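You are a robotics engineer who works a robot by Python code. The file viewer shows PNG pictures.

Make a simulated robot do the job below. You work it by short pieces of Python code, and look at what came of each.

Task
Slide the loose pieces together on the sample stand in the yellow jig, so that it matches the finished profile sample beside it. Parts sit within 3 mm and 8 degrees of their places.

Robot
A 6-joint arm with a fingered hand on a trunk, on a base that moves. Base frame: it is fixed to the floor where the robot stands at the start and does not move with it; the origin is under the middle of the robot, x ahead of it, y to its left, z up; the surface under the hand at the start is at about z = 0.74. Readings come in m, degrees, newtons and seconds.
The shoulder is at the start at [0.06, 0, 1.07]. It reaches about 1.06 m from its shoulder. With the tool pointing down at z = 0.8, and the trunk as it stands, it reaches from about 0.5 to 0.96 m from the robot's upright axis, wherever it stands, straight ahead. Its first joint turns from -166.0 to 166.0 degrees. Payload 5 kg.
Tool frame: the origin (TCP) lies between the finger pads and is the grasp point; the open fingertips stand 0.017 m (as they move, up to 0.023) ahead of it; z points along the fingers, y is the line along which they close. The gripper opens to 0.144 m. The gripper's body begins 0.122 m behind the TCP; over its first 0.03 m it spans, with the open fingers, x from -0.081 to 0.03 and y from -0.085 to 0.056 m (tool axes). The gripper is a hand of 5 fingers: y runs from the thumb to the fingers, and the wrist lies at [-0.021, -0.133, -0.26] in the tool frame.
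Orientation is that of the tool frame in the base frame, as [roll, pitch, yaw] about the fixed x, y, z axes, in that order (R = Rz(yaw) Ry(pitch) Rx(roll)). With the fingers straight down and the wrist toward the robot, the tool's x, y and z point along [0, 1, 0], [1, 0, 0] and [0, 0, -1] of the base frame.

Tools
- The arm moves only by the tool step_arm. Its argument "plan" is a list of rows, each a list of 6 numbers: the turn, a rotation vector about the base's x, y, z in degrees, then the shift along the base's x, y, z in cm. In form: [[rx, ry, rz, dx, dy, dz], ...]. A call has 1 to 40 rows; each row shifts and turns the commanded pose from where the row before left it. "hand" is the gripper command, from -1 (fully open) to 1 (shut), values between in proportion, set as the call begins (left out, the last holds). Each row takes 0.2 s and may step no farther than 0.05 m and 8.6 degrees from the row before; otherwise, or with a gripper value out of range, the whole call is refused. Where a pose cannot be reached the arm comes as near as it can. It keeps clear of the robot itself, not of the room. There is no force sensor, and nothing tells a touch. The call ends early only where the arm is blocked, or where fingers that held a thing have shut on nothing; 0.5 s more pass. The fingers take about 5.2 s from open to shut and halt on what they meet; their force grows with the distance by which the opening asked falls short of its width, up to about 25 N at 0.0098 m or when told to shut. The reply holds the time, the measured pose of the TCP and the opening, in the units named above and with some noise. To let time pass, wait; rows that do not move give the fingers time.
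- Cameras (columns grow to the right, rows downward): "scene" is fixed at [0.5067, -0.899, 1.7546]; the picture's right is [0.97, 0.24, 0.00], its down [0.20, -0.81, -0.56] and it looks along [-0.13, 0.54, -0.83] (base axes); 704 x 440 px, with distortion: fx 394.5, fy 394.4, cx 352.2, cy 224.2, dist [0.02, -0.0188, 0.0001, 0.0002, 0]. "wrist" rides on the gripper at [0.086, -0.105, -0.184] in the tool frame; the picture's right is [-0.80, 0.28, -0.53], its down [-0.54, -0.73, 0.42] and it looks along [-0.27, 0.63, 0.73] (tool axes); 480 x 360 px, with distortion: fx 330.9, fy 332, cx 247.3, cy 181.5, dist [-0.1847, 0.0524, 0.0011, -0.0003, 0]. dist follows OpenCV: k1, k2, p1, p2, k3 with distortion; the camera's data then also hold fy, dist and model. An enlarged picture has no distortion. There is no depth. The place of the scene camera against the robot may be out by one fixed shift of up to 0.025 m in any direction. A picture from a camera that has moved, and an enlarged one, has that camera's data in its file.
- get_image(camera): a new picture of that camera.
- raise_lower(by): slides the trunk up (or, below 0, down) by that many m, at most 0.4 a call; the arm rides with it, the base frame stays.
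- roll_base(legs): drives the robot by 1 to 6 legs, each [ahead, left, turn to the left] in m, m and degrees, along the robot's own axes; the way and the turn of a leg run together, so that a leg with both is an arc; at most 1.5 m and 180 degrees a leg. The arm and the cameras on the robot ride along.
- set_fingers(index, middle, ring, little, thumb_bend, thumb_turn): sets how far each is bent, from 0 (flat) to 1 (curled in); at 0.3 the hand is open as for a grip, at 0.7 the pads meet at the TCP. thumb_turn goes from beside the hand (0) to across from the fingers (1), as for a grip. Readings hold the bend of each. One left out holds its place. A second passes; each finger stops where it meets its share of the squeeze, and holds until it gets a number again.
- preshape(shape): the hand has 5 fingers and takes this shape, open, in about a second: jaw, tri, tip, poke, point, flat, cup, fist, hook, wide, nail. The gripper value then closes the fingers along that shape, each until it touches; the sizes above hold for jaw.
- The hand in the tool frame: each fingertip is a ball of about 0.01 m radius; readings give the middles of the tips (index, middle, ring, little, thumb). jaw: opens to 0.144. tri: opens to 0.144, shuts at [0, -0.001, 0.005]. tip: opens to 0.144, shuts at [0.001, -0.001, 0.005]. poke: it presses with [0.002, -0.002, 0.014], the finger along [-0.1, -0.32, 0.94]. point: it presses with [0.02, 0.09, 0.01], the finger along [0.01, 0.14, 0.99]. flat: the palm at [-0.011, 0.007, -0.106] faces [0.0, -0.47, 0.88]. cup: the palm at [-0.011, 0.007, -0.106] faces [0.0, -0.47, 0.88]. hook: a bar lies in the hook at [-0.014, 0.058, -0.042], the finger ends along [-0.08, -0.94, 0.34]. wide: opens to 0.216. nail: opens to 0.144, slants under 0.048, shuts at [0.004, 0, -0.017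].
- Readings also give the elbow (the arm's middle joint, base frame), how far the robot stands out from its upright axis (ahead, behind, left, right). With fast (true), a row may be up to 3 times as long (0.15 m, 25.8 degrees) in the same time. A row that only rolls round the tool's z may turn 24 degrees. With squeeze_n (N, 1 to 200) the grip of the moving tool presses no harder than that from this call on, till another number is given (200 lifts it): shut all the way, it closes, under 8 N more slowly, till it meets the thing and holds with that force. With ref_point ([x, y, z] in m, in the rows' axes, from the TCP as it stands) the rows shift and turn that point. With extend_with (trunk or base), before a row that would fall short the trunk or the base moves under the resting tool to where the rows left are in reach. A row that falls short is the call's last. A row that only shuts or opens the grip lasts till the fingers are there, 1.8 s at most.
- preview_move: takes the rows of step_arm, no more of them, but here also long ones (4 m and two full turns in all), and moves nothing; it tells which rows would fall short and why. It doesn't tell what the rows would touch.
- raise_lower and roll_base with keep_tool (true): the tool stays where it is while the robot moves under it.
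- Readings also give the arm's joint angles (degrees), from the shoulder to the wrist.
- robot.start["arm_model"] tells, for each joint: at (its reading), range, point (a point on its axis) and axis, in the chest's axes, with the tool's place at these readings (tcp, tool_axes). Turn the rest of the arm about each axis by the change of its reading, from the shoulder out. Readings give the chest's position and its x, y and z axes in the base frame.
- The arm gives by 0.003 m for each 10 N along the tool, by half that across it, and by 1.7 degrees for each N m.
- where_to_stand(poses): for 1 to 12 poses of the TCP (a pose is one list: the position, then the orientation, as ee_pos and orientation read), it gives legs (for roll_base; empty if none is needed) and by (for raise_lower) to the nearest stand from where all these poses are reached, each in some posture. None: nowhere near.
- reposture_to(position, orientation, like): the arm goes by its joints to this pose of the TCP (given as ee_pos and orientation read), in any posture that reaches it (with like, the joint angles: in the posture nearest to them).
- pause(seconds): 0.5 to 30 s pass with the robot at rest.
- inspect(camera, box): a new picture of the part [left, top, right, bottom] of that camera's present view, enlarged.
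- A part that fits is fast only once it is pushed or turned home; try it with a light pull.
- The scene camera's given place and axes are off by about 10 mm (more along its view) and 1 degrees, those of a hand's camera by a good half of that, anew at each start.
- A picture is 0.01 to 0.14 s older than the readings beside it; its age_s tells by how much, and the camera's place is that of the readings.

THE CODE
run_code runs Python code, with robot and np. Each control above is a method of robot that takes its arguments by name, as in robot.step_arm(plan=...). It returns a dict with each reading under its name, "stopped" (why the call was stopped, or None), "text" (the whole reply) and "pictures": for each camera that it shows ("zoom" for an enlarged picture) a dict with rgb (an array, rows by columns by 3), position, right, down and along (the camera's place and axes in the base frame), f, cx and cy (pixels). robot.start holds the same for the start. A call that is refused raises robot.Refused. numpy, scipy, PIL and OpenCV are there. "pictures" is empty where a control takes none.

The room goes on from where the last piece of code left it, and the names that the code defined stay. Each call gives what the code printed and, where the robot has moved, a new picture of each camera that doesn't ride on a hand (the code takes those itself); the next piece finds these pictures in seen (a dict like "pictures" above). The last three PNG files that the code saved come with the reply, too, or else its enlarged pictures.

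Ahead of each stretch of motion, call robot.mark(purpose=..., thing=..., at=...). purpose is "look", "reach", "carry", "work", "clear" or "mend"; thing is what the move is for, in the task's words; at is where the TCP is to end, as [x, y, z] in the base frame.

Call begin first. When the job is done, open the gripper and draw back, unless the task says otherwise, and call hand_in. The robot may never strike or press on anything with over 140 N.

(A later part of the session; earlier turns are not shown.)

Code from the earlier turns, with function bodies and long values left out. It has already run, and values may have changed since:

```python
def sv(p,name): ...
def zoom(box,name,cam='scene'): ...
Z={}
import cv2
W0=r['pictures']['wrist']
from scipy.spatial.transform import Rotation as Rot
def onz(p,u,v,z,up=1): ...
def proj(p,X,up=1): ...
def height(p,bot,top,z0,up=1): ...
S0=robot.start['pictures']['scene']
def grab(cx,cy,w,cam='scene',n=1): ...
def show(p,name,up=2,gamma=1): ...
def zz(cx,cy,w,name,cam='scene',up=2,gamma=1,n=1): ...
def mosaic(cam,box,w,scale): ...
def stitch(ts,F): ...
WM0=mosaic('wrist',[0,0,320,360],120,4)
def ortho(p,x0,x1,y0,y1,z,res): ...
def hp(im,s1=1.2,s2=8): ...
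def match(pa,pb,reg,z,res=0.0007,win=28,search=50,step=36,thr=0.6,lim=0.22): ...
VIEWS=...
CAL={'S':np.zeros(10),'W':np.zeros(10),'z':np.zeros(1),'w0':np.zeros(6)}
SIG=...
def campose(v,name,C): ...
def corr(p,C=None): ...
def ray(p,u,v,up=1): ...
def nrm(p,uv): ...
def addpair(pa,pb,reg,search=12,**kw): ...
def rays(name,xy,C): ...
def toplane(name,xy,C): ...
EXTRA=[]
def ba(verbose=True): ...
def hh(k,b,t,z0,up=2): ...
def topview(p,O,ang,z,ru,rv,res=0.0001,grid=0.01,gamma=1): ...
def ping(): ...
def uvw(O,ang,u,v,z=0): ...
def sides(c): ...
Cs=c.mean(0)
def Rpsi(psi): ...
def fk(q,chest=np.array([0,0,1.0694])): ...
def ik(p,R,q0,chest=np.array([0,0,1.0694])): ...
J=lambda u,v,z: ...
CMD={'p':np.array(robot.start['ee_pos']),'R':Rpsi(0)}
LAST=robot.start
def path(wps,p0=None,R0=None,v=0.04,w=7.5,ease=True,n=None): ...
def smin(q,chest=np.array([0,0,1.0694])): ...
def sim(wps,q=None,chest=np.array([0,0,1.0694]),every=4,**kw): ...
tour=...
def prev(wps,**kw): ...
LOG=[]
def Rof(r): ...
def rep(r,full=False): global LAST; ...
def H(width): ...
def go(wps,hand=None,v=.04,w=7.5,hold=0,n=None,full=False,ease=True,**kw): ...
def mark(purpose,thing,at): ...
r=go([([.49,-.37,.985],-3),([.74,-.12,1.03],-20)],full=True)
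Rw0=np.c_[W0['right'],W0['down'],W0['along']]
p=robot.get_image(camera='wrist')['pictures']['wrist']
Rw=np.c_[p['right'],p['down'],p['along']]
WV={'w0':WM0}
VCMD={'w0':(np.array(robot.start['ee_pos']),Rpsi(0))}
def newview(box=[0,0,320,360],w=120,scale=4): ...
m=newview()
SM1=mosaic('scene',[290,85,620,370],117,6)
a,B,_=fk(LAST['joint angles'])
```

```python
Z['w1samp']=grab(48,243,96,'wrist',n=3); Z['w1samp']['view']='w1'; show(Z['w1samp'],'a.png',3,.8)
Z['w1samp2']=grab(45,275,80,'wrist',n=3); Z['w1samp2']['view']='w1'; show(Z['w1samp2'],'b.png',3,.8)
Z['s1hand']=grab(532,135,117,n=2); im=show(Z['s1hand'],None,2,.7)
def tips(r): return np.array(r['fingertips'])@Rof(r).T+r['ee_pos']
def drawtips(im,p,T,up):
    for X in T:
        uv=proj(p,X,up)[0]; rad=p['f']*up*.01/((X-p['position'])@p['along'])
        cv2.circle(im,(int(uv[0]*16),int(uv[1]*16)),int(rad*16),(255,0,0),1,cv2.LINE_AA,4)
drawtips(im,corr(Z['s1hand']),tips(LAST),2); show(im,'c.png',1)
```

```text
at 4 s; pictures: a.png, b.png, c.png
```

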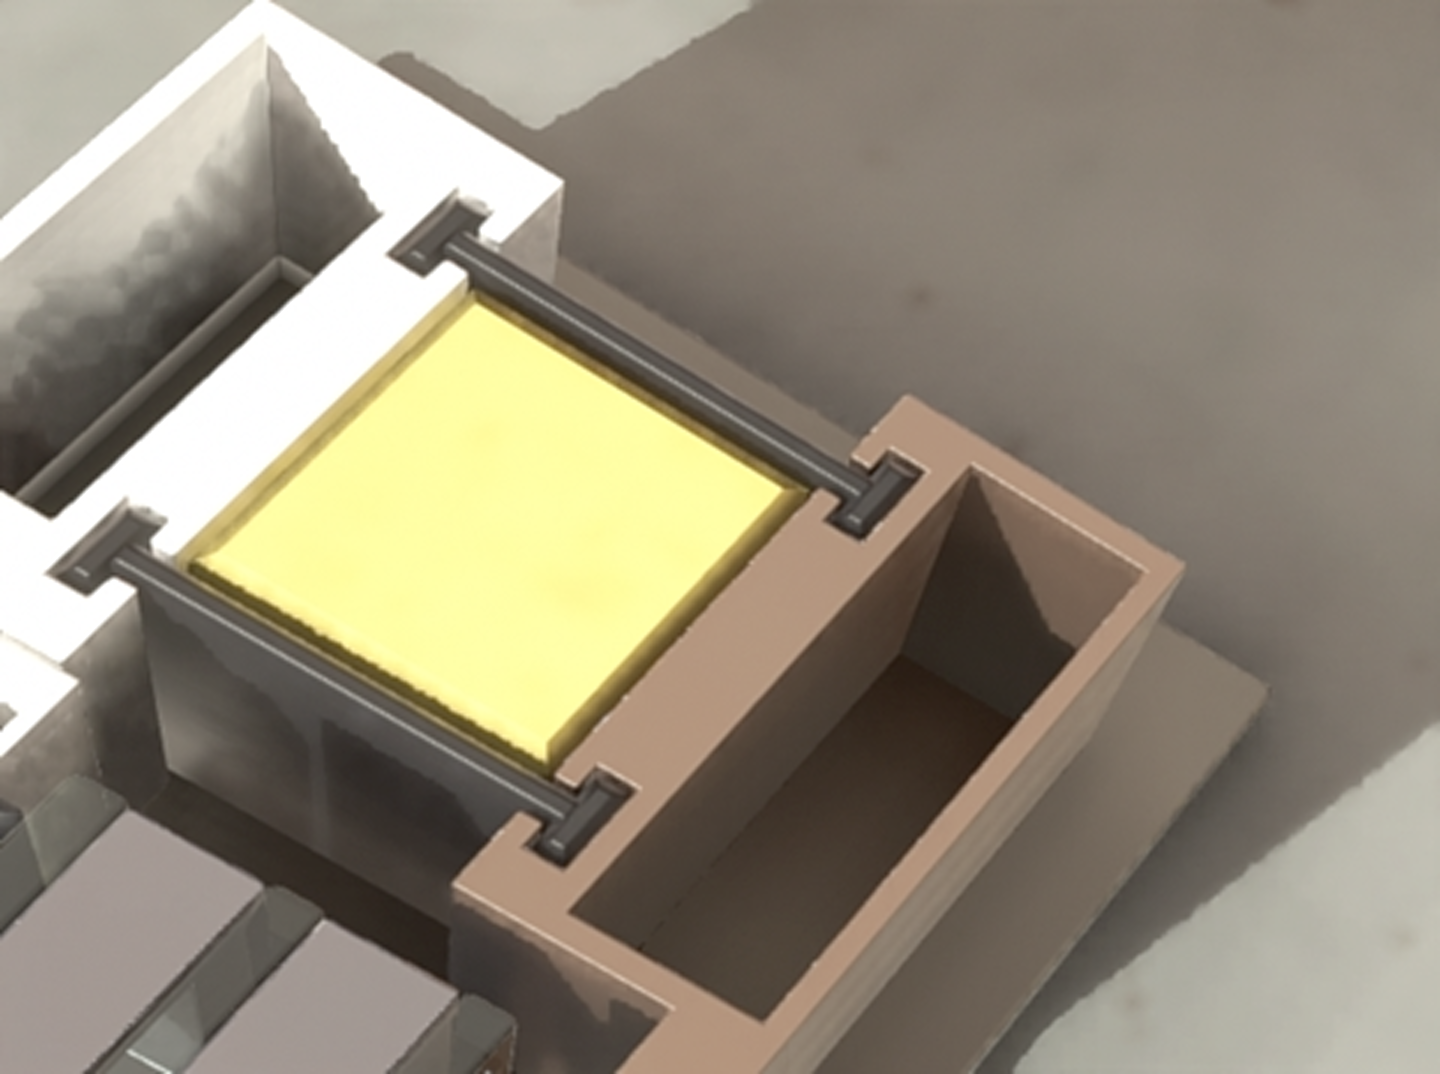

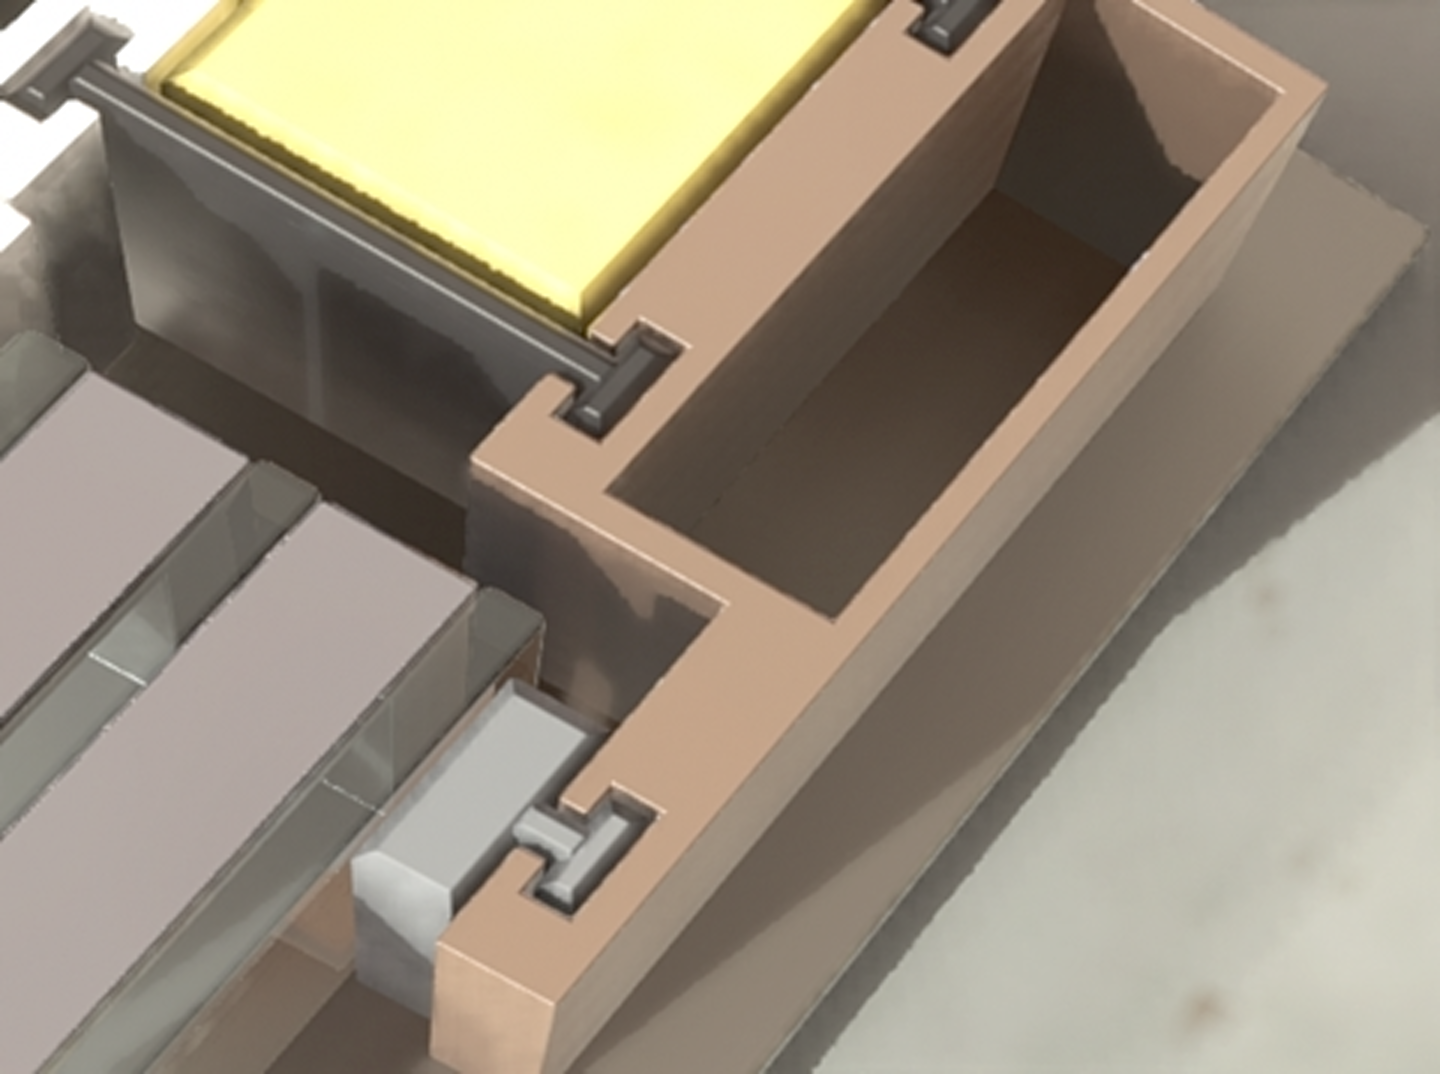

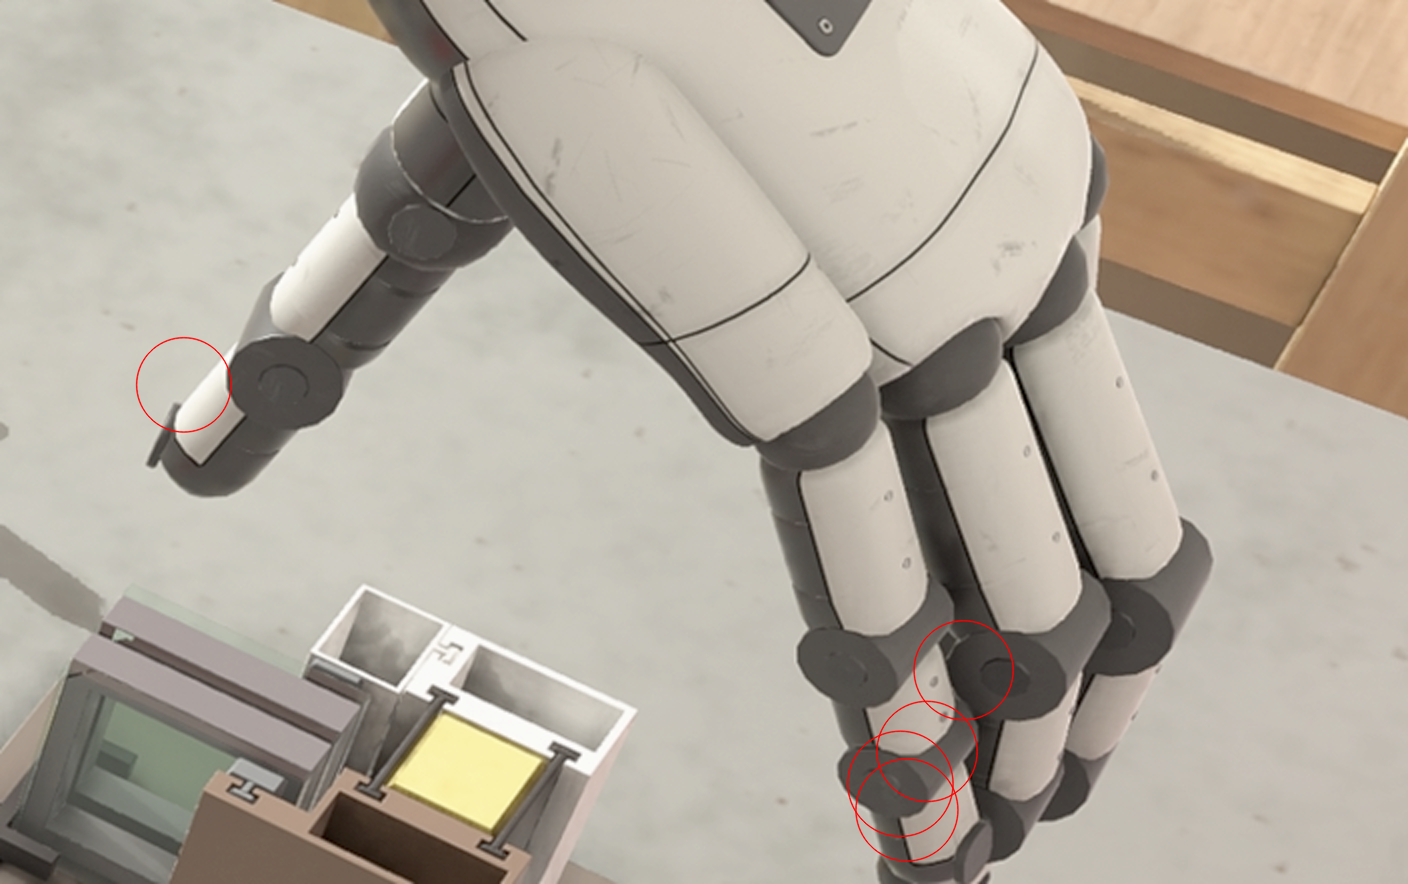

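```python
ping()
def crop(p,x0,y0,x1,y1):
    q=dict(p); x0,y0,x1,y1=[int(max(0,a)) for a in(x0,y0,x1,y1)]; q['rgb']=p['rgb'][y0:y1,x0:x1].copy(); q['cx']=p['cx']-x0; q['cy']=p['cy']-y0
    if 'valid' in p: q['valid']=p['valid'][y0:y1,x0:x1]
    return q
c=crop(WV['w1'],1150,680,1484,960); im=show(c,None,4,.7); drawtips(im,corr(c),tips(LAST)[:3],4); show(im,'a.png',1)
im=show(Z['tray'],None,2,.7); drawtips(im,corr(Z['tray']),tips(robot.start),2); show(im,'b.png',1)
Z['s1hand2']=grab(552,155,64,n=2); im=show(Z['s1hand2'],None,2,.7);drawtips(im,corr(Z['s1hand2']),tips(LAST),2); show(im,'c.png',1)
```

```text
at 4 s; pictures: a.png, b.png, c.png
```

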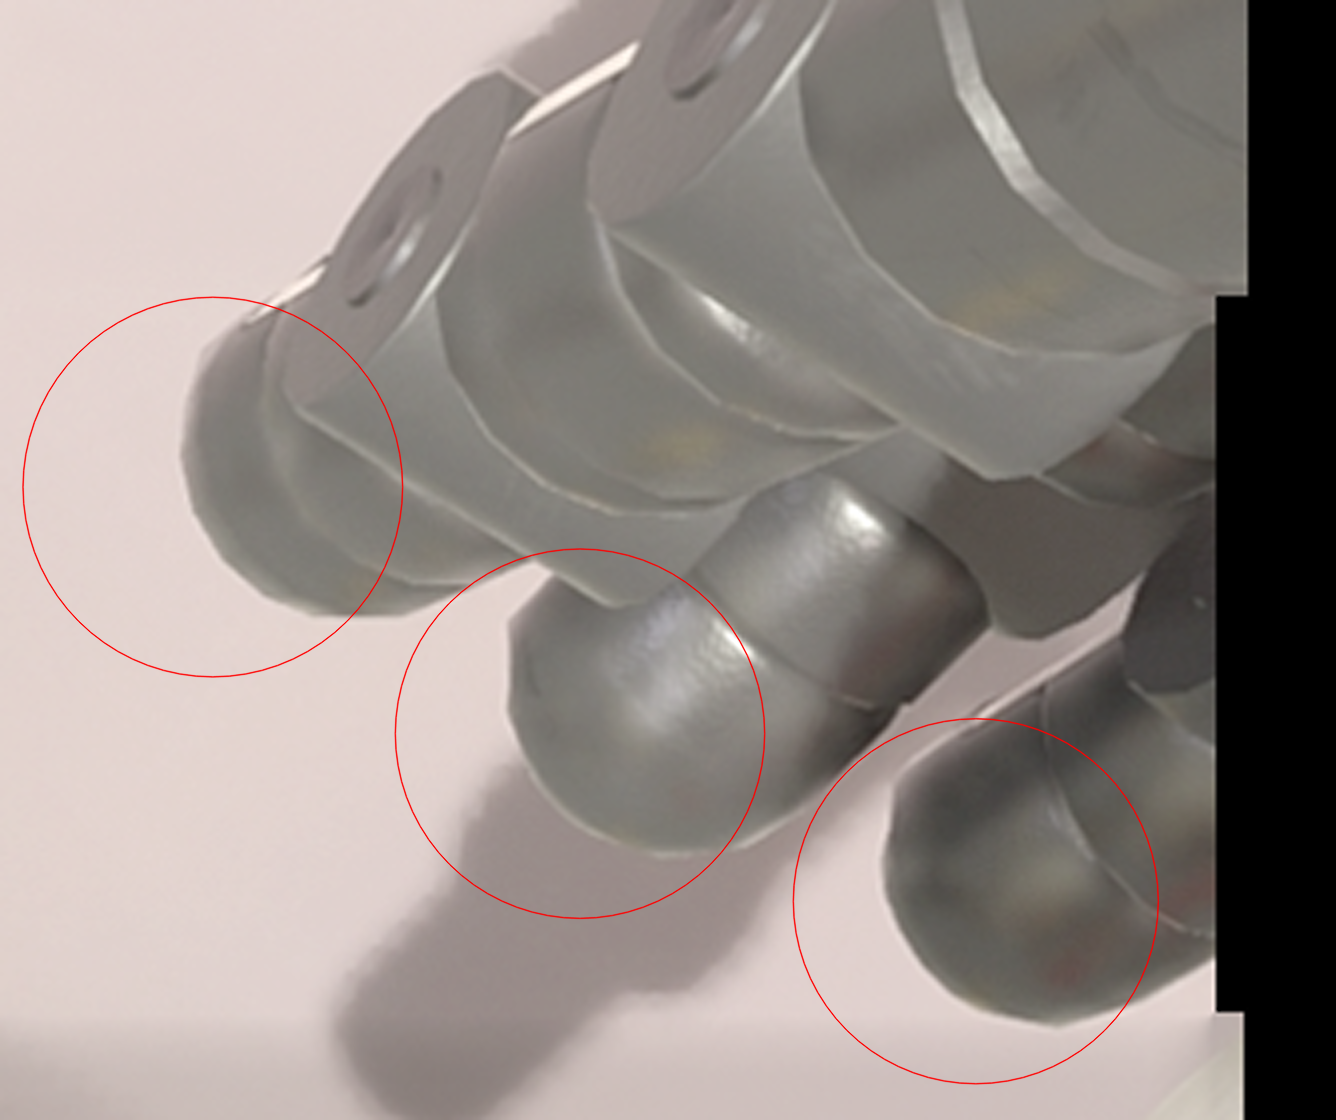

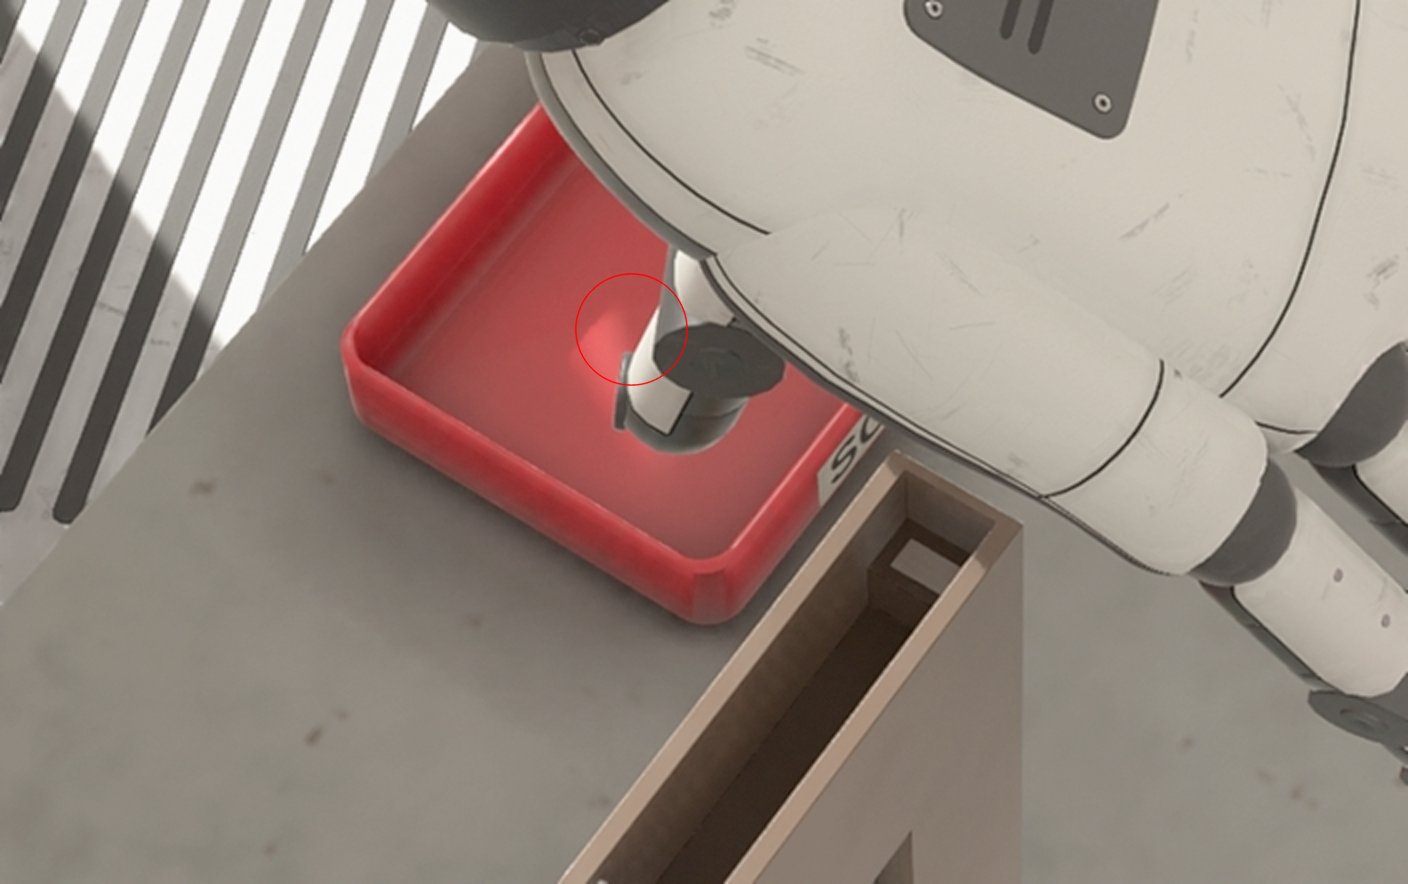

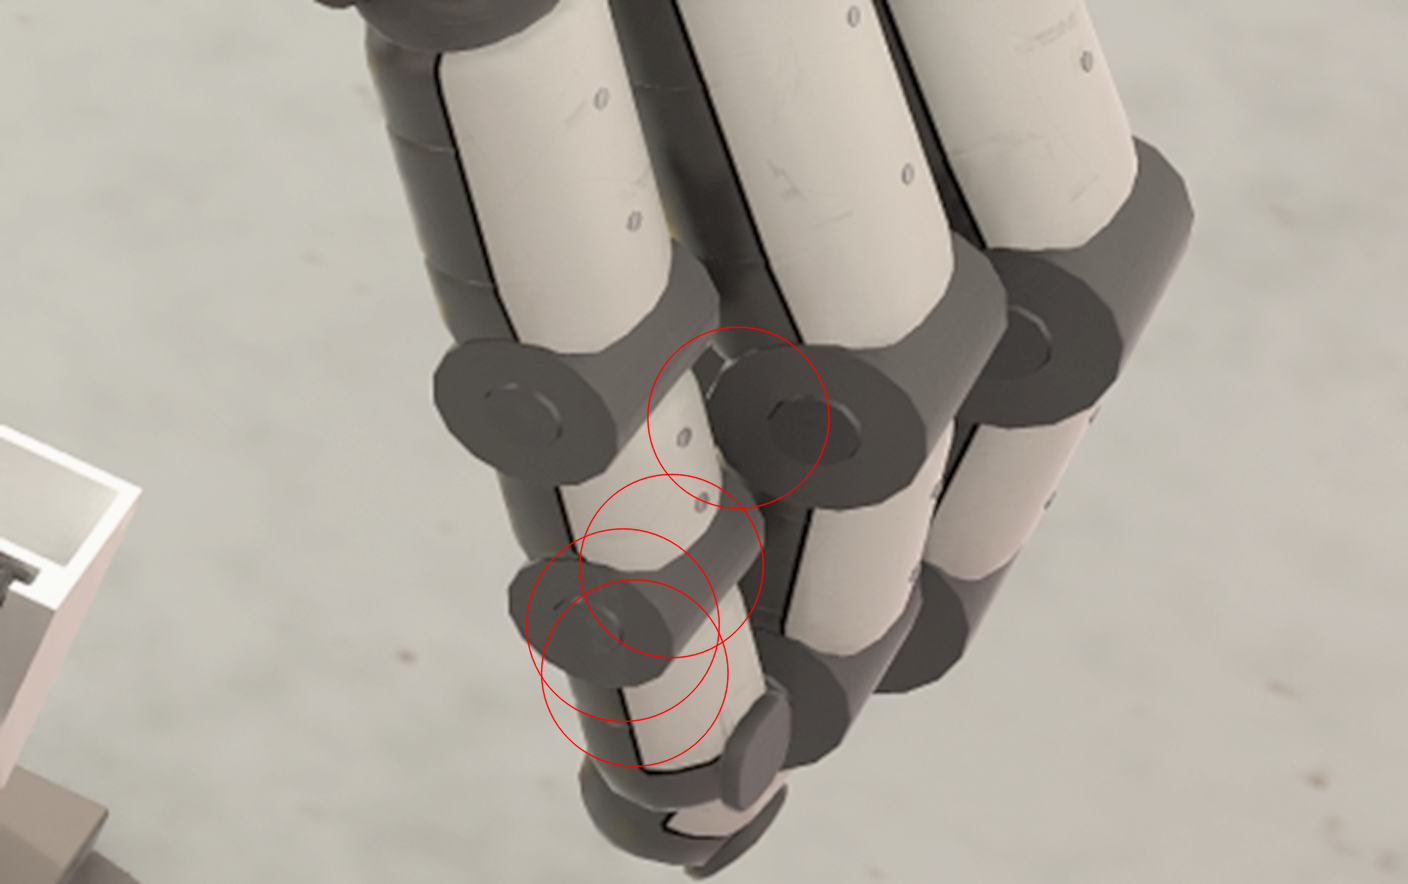

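```python
KN=[]
def known(p,uv,up,X,s=.001):
    KN.append((p.get('view','S'),nrm(p,(np.array(uv)+.5)/up-.5)[None],np.array(X),s))
def knres(C):
    out=[]
    for n,xy,X,s in KN:
        o,d=rays(n,xy,C); d=d[0]/np.linalg.norm(d); out.append(np.cross(d,X-o)/s)
    return np.concatenate(out)
T=tips(LAST)
known(c,(365,440),4,T[0]);known(c,(685,680),4,T[1]);known(c,(1062,850),4,T[2])
known(Z['tray'],(683,396),2,tips(robot.start)[4]);known(Z['s1hand'],(212,447),2,T[4]);known(Z['s1hand2'],(680,722),2,T[3],.0015);known(Z['s1hand2'],(675,772),2,T[2],.0015)
EXTRA[:]=[knres]; ba(); print(knres(CAL).reshape(-1,3).round(1))
r=robot.raise_lower(by=-0.12); CMD['p']=CMD['p']-[0,0,.12]; rep(r,True)
r=robot.preshape(shape='tri'); rep(r,True)
m=newview([0,90,360,360]); show(m,'a.png',1)
addpair(m,SM1,(0.5,1.15,-0.45,0.3),search=15); ba()
zz(520,165,130,'b.png')
```

```text
S [11.44  2.88 -7.   -0.03 -1.71  1.12  0.48 -0.17 -1.27 -1.5 ] ('+-', array([3.21, 3.57, 4.57, 0.22, 0.19, 0.11, 4.31, 0.97, 3.23, 3.32]))
W [ -7.37   1.1  -13.77  -0.26   0.33  -0.21  -5.22   1.02  -2.96   2.68] ('+-', array([1.31, 1.25, 2.42, 0.15, 0.2 , 0.14, 3.86, 2.34, 4.39, 2.98]))
z [-0.89] ('+-', array([1.26]))
w0 [-0.39  0.7   0.27 -0.03 -0.01  0.03] 
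w1 [-0.18 -0.3  -0.04  0.02  0.01 -0.04] 
{('w0', 'S'): 0.11, ('w1', 'S'): 0.1}
[[ 1.   0.7  0.2]
 [-0.4  0.2 -0.4]
 [-0.5 -0.3 -0.1]
 [ 0.5  0.3  0.1]
 [ 1.  -0.   0.2]
 [-0.9  0.2 -0.1]
 [-0.3 -0.5 -0.6]]
time_s: 5.6
ee_pos: [0.7408, -0.1166, 0.9127]
orientation: [-179.8, 0.1, 70.0]
grip_width: 0.1439
shape: jaw
bend: [0.3, 0.3, 0.3, 0.3, 0.3, 0.97]
fingertips: [[0.0091, 0.0806, 0.0051], [-0.0161, 0.0817, 0.0053], [-0.0395, 0.0834, -0.0003], [-0.0612, 0.0797, -0.0256], [0.0007, -0.0831, 0.0028]]
joint angles: [9.5, 19.2, 0.0, 90.0, -21.5, 40.5, 7.0]
elbow: [0.2136, -0.0291, 1.2735]
trunk travel left (down, up): [-0.359, 0.231]
robot x, y, heading: [-0.0027, -0.0023, -0.2]
stands out: [0.84, 0.319, 0.319, 0.319]
chest position: [0.0006, -0.0002, 0.9499]
chest axes: [[1.0, 0.0, -0.0013], [0.0, 1.0, -0.0001], [0.0013, 0.0001, 1.0]]
t 5.6 pos [0.7408, -0.1166, 0.9127] err mm [0.8 3.4 2.7] deg [-0.03  0.22 -0.  ] grip 0.1439 stopped None
time_s: 6.5
ee_pos: [0.7407, -0.1166, 0.9124]
orientation: [-179.9, 0.1, 69.9]
grip_width: 0.1423
shape: tri
bend: [0.31, 0.3, 0.92, 0.93, 0.31, 0.97]
fingertips: [[0.0122, 0.0808, 0.0045], [-0.0126, 0.0817, 0.0059], [-0.0358, -0.0117, -0.0717], [-0.0515, -0.0119, -0.0801], [0.0007, -0.0831, 0.0028]]
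joint angles: [9.5, 19.2, 0.0, 90.0, -21.6, 40.5, 7.2]
elbow: [0.2136, -0.0291, 1.2735]
trunk travel left (down, up): [-0.359, 0.231]
robot x, y, heading: [-0.0027, -0.0023, -0.2]
stands out: [0.84, 0.319, 0.319, 0.319]
chest position: [0.0006, -0.0002, 0.9499]
chest axes: [[1.0, 0.0, -0.0012], [0.0, 1.0, -0.0001], [0.0012, 0.0001, 1.0]]
t 6.5 pos [0.7407, -0.1166, 0.9124] err mm [0.7 3.4 2.4] deg [-0.06  0.13 -0.1 ] grip 0.1423 stopped None
w2 S 22 offset mm [-0.6089  0.4914  0.    ]
S [10.91  2.03 -6.83 -0.05 -1.71  1.14  0.1  -0.17 -1.67 -1.97] ('+-', array([3.13, 3.39, 4.56, 0.21, 0.18, 0.11, 4.27, 0.97, 3.17, 3.28]))
W [ -7.43   1.32 -14.25  -0.25   0.37  -0.2   -4.34   0.86  -2.06   2.83] ('+-', array([1.16, 1.11, 2.26, 0.15, 0.18, 0.13, 3.68, 2.23, 4.11, 2.91]))
z [-1.17] ('+-', array([1.15]))
w0 [-0.27  0.65  0.16 -0.03 -0.01  0.02] 
w1 [ 0.1  -0.51 -0.15  0.02  0.   -0.04] 
w2 [-0.39  0.32  0.22  0.    0.    0.02] 
{('w0', 'S'): 0.11, ('w1', 'S'): 0.11, ('w2', 'S'): 0.21}
at 7 s; pictures: scene, a.png, b.png
```

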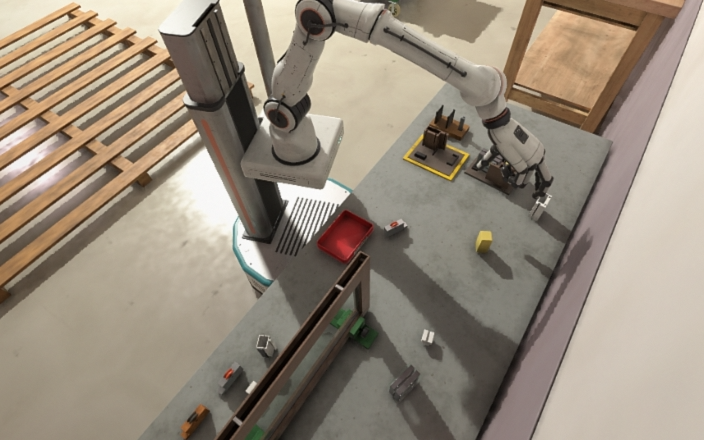

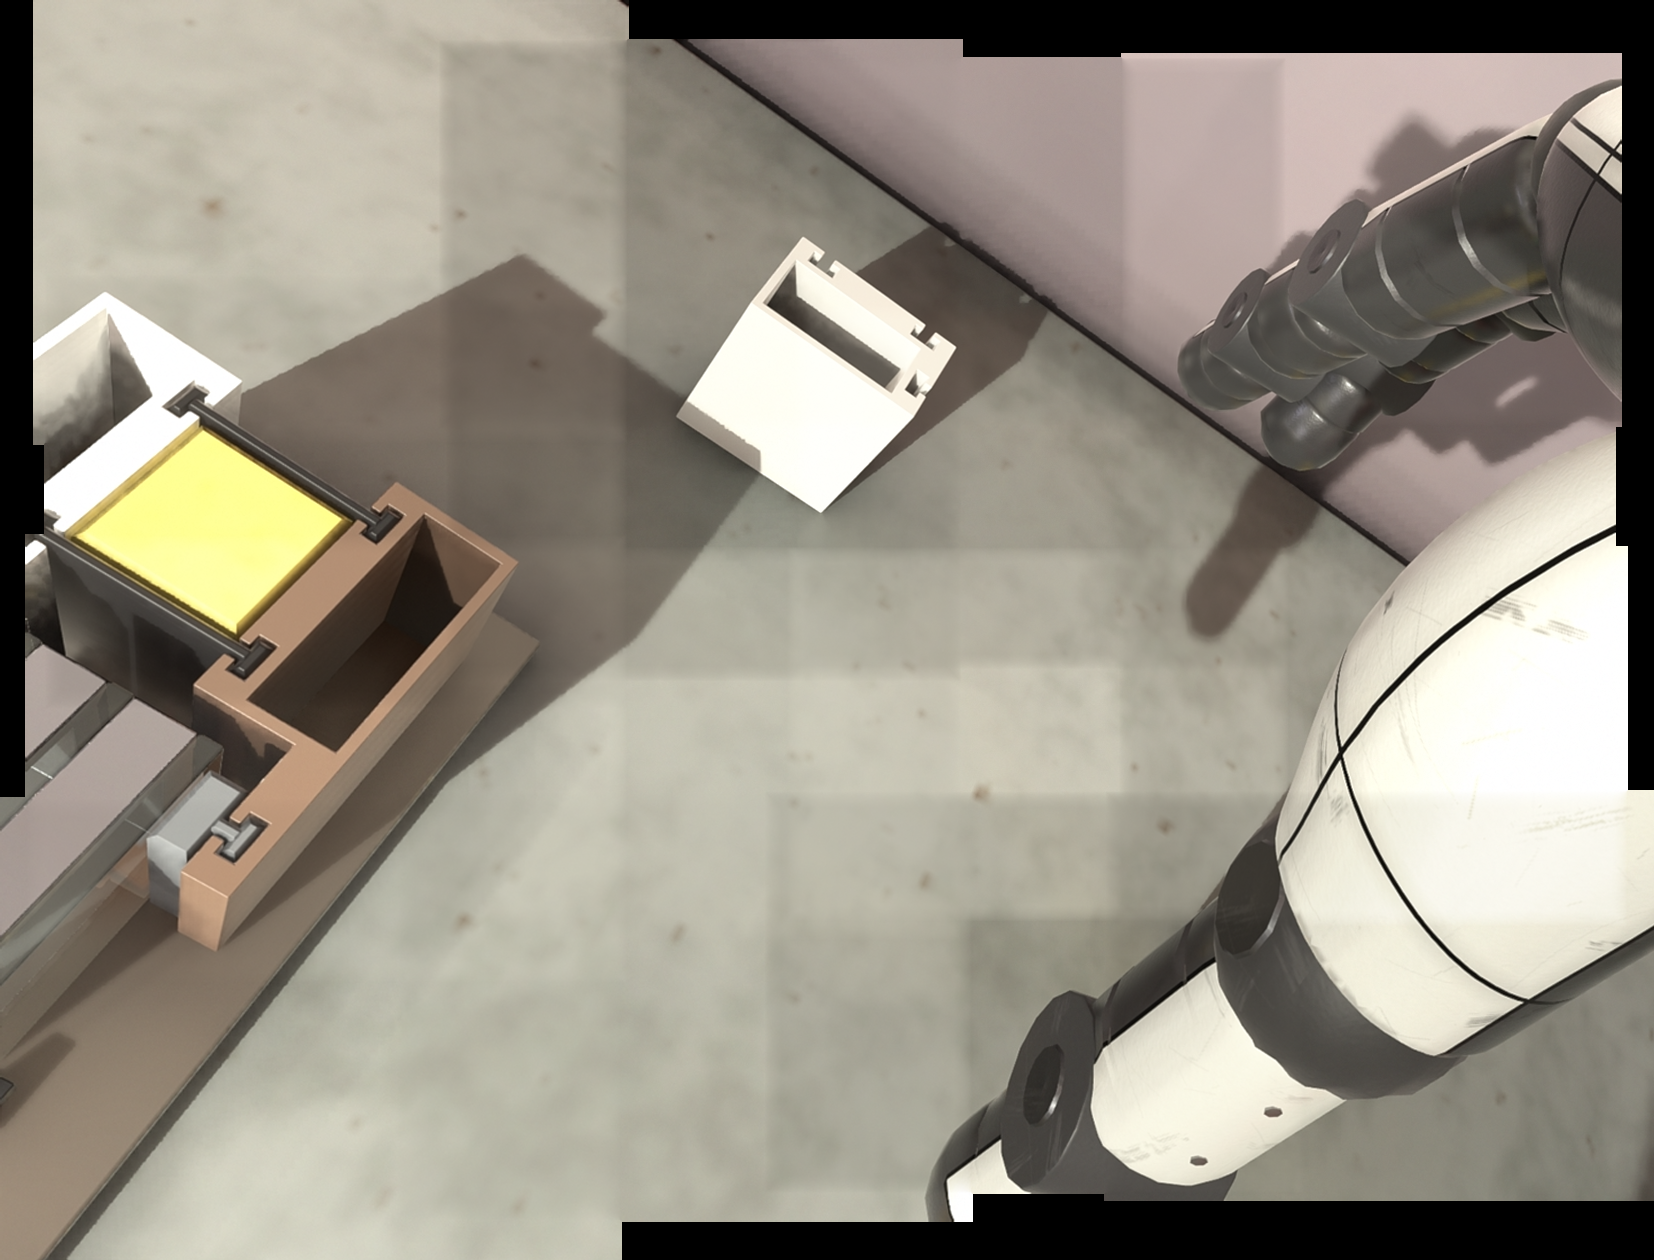

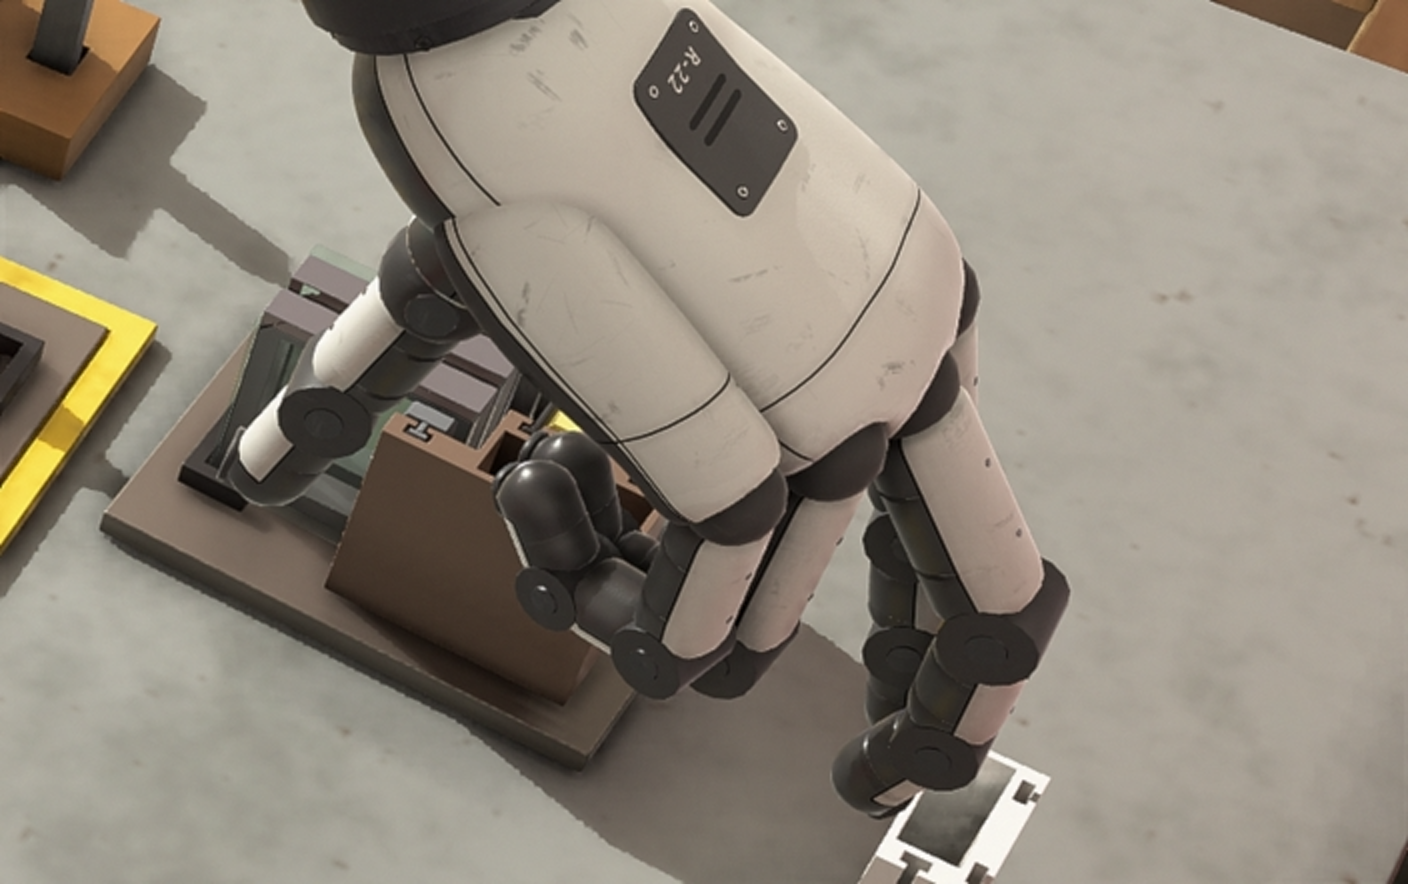

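```python
SIG['W'][2]=.012; SIG['S'][2]=.025
def tri(obs):
    A=np.zeros((3,3)); b=np.zeros(3); L=[]
    for p,uv,up in obs:
        o,d=ray(p,*uv,up); M=np.eye(3)-np.outer(d,d); A+=M; b+=M@o; L.append((o,M))
    X=np.linalg.solve(A,b); return X,max(np.linalg.norm(M@(X-o)) for o,M in L)
ba(False)
c=[]
for a,b in zip([(737,122),(944,217),(799,471),(587,373)],[(755,304),(803,237),(956,347),(914,416)]):
    X,e=tri([(corr(Z['shell']),a,2),(corr(WV['w2']),b,1)]); c.append(X); print(X,e)
c=np.array(c); sides(c); Cs=c.mean(0); print(Cs, CAL['z'])
zt=.74+CAL['z'][0]
e1,e2=onz(corr(WV['w2']),700,62,zt),onz(corr(WV['w2']),1400,563,zt); nrm_=np.array([np.cos(np.radians(-20.7)),np.sin(np.radians(-20.7)),0]); print('edge dist',(e1-Cs)@nrm_,(e2-Cs)@nrm_)
CMD['p']=CMD['p']+[0,.002,.0016]
prev([([*Cs[:2],.86],-22.4),([*Cs[:2],.795],None)])
```

```text
[ 0.863  -0.0548  0.8096] 0.0003155938321874615
[ 0.8899 -0.0648  0.8086] 0.00023176537197859218
[ 0.8702 -0.1126  0.8089] 0.00017793625582316252
[ 0.8437 -0.1019  0.809 ] 1.4211210756939038e-05
   28.7 -20.4   51.8 -112.4   28.6 158.0   51.0 67.7
[ 0.8667 -0.0835  0.809 ] [-0.001]
edge dist 0.10966083399551015 0.11007518686884474
every row is in reach
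fingertips at the last pose, as now bent (base frame): [[0.946, -0.102, 0.79], [0.937, -0.126, 0.789], [0.842, -0.111, 0.868], [0.835, -0.126, 0.876], [0.789, -0.051, 0.793]]
at 7 s; pictures: scene
```

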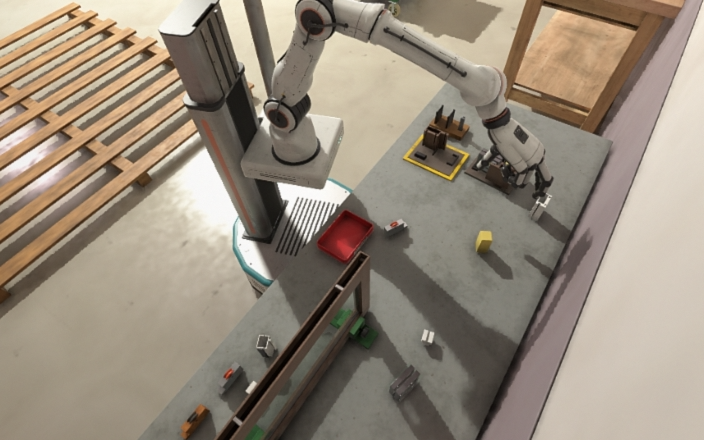

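```python
mark('reach','white inner shell (loose piece)',[*Cs[:2],.797])
r=go([([Cs[0]-.02,Cs[1]-.004,.872],-22.3),([*Cs[:2],.838],-22.3)],hand=H(.052),v=.012)
print(r['fingertips'],r['bend'])
m=newview([0,90,360,360]); im=show(m,None,1); drawtips(im,corr(m),tips(LAST),1); 
addpair(m,SM1,(0.5,1.15,-0.45,0.3),search=15); ba()
show(im,'a.png',1)
def rawpix(X,cam='scene'):
    if cam=='scene': p=dict(S0,cam='scene')
    else: p=dict(robot.get_image(camera='wrist')['pictures']['wrist'],cam='wrist')
    return proj(corr(p),np.array(X))[0]
def look(X,w,cam='scene',n=1):
    u,v=rawpix(X,cam); return grab(u,v,w,cam,n)
p=look(CMD['p']-[0,0,.02],100); im=show(p,None,2,.8); drawtips(im,corr(p),tips(LAST),2); show(im,'b.png',1)
```

```text
t 9.9 pos [0.8671, -0.0829, 0.8395] err mm [0.4 0.6 1.5] deg [-0.2  0.3  0.2] grip 0.052 stopped None
[[0.0118, 0.0356, 0.0059], [-0.0124, 0.0363, 0.0058], [-0.0364, -0.0104, -0.0787], [-0.0515, -0.011, -0.0871], [0.0007, -0.0384, 0.0049]] [0.55, 0.56, 0.95, 0.96, 0.55, 1.0]
w3 S 13 offset mm [ 0.7695 -1.1449  0.    ]
S [11.92  3.85 -7.09  0.02 -1.71  1.12  0.28  0.   -0.52 -1.29] ('+-', array([3.12, 3.41, 4.62, 0.21, 0.18, 0.1 , 4.28, 0.97, 3.18, 3.29]))
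W [ -7.46   1.23 -16.46  -0.16   0.42  -0.21  -2.21   1.46  -1.3    1.11] ('+-', array([1.06, 1.01, 2.26, 0.15, 0.17, 0.13, 3.55, 2.13, 3.9 , 2.93]))
z [-0.92] ('+-', array([1.04]))
w0 [-0.13  0.53 -0.1  -0.02 -0.01  0.03] 
w1 [-0.11 -0.22 -0.02  0.02  0.01 -0.04] 
w2 [-0.46  0.46  0.04  0.01  0.01  0.02] 
w3 [ 0.39 -0.5  -0.01 -0.02 -0.02 -0.02] 
{('w0', 'S'): 0.11, ('w1', 'S'): 0.11, ('w2', 'S'): 0.22, ('w3', 'S'): 0.18}
at 10 s; pictures: scene, a.png, b.png
```

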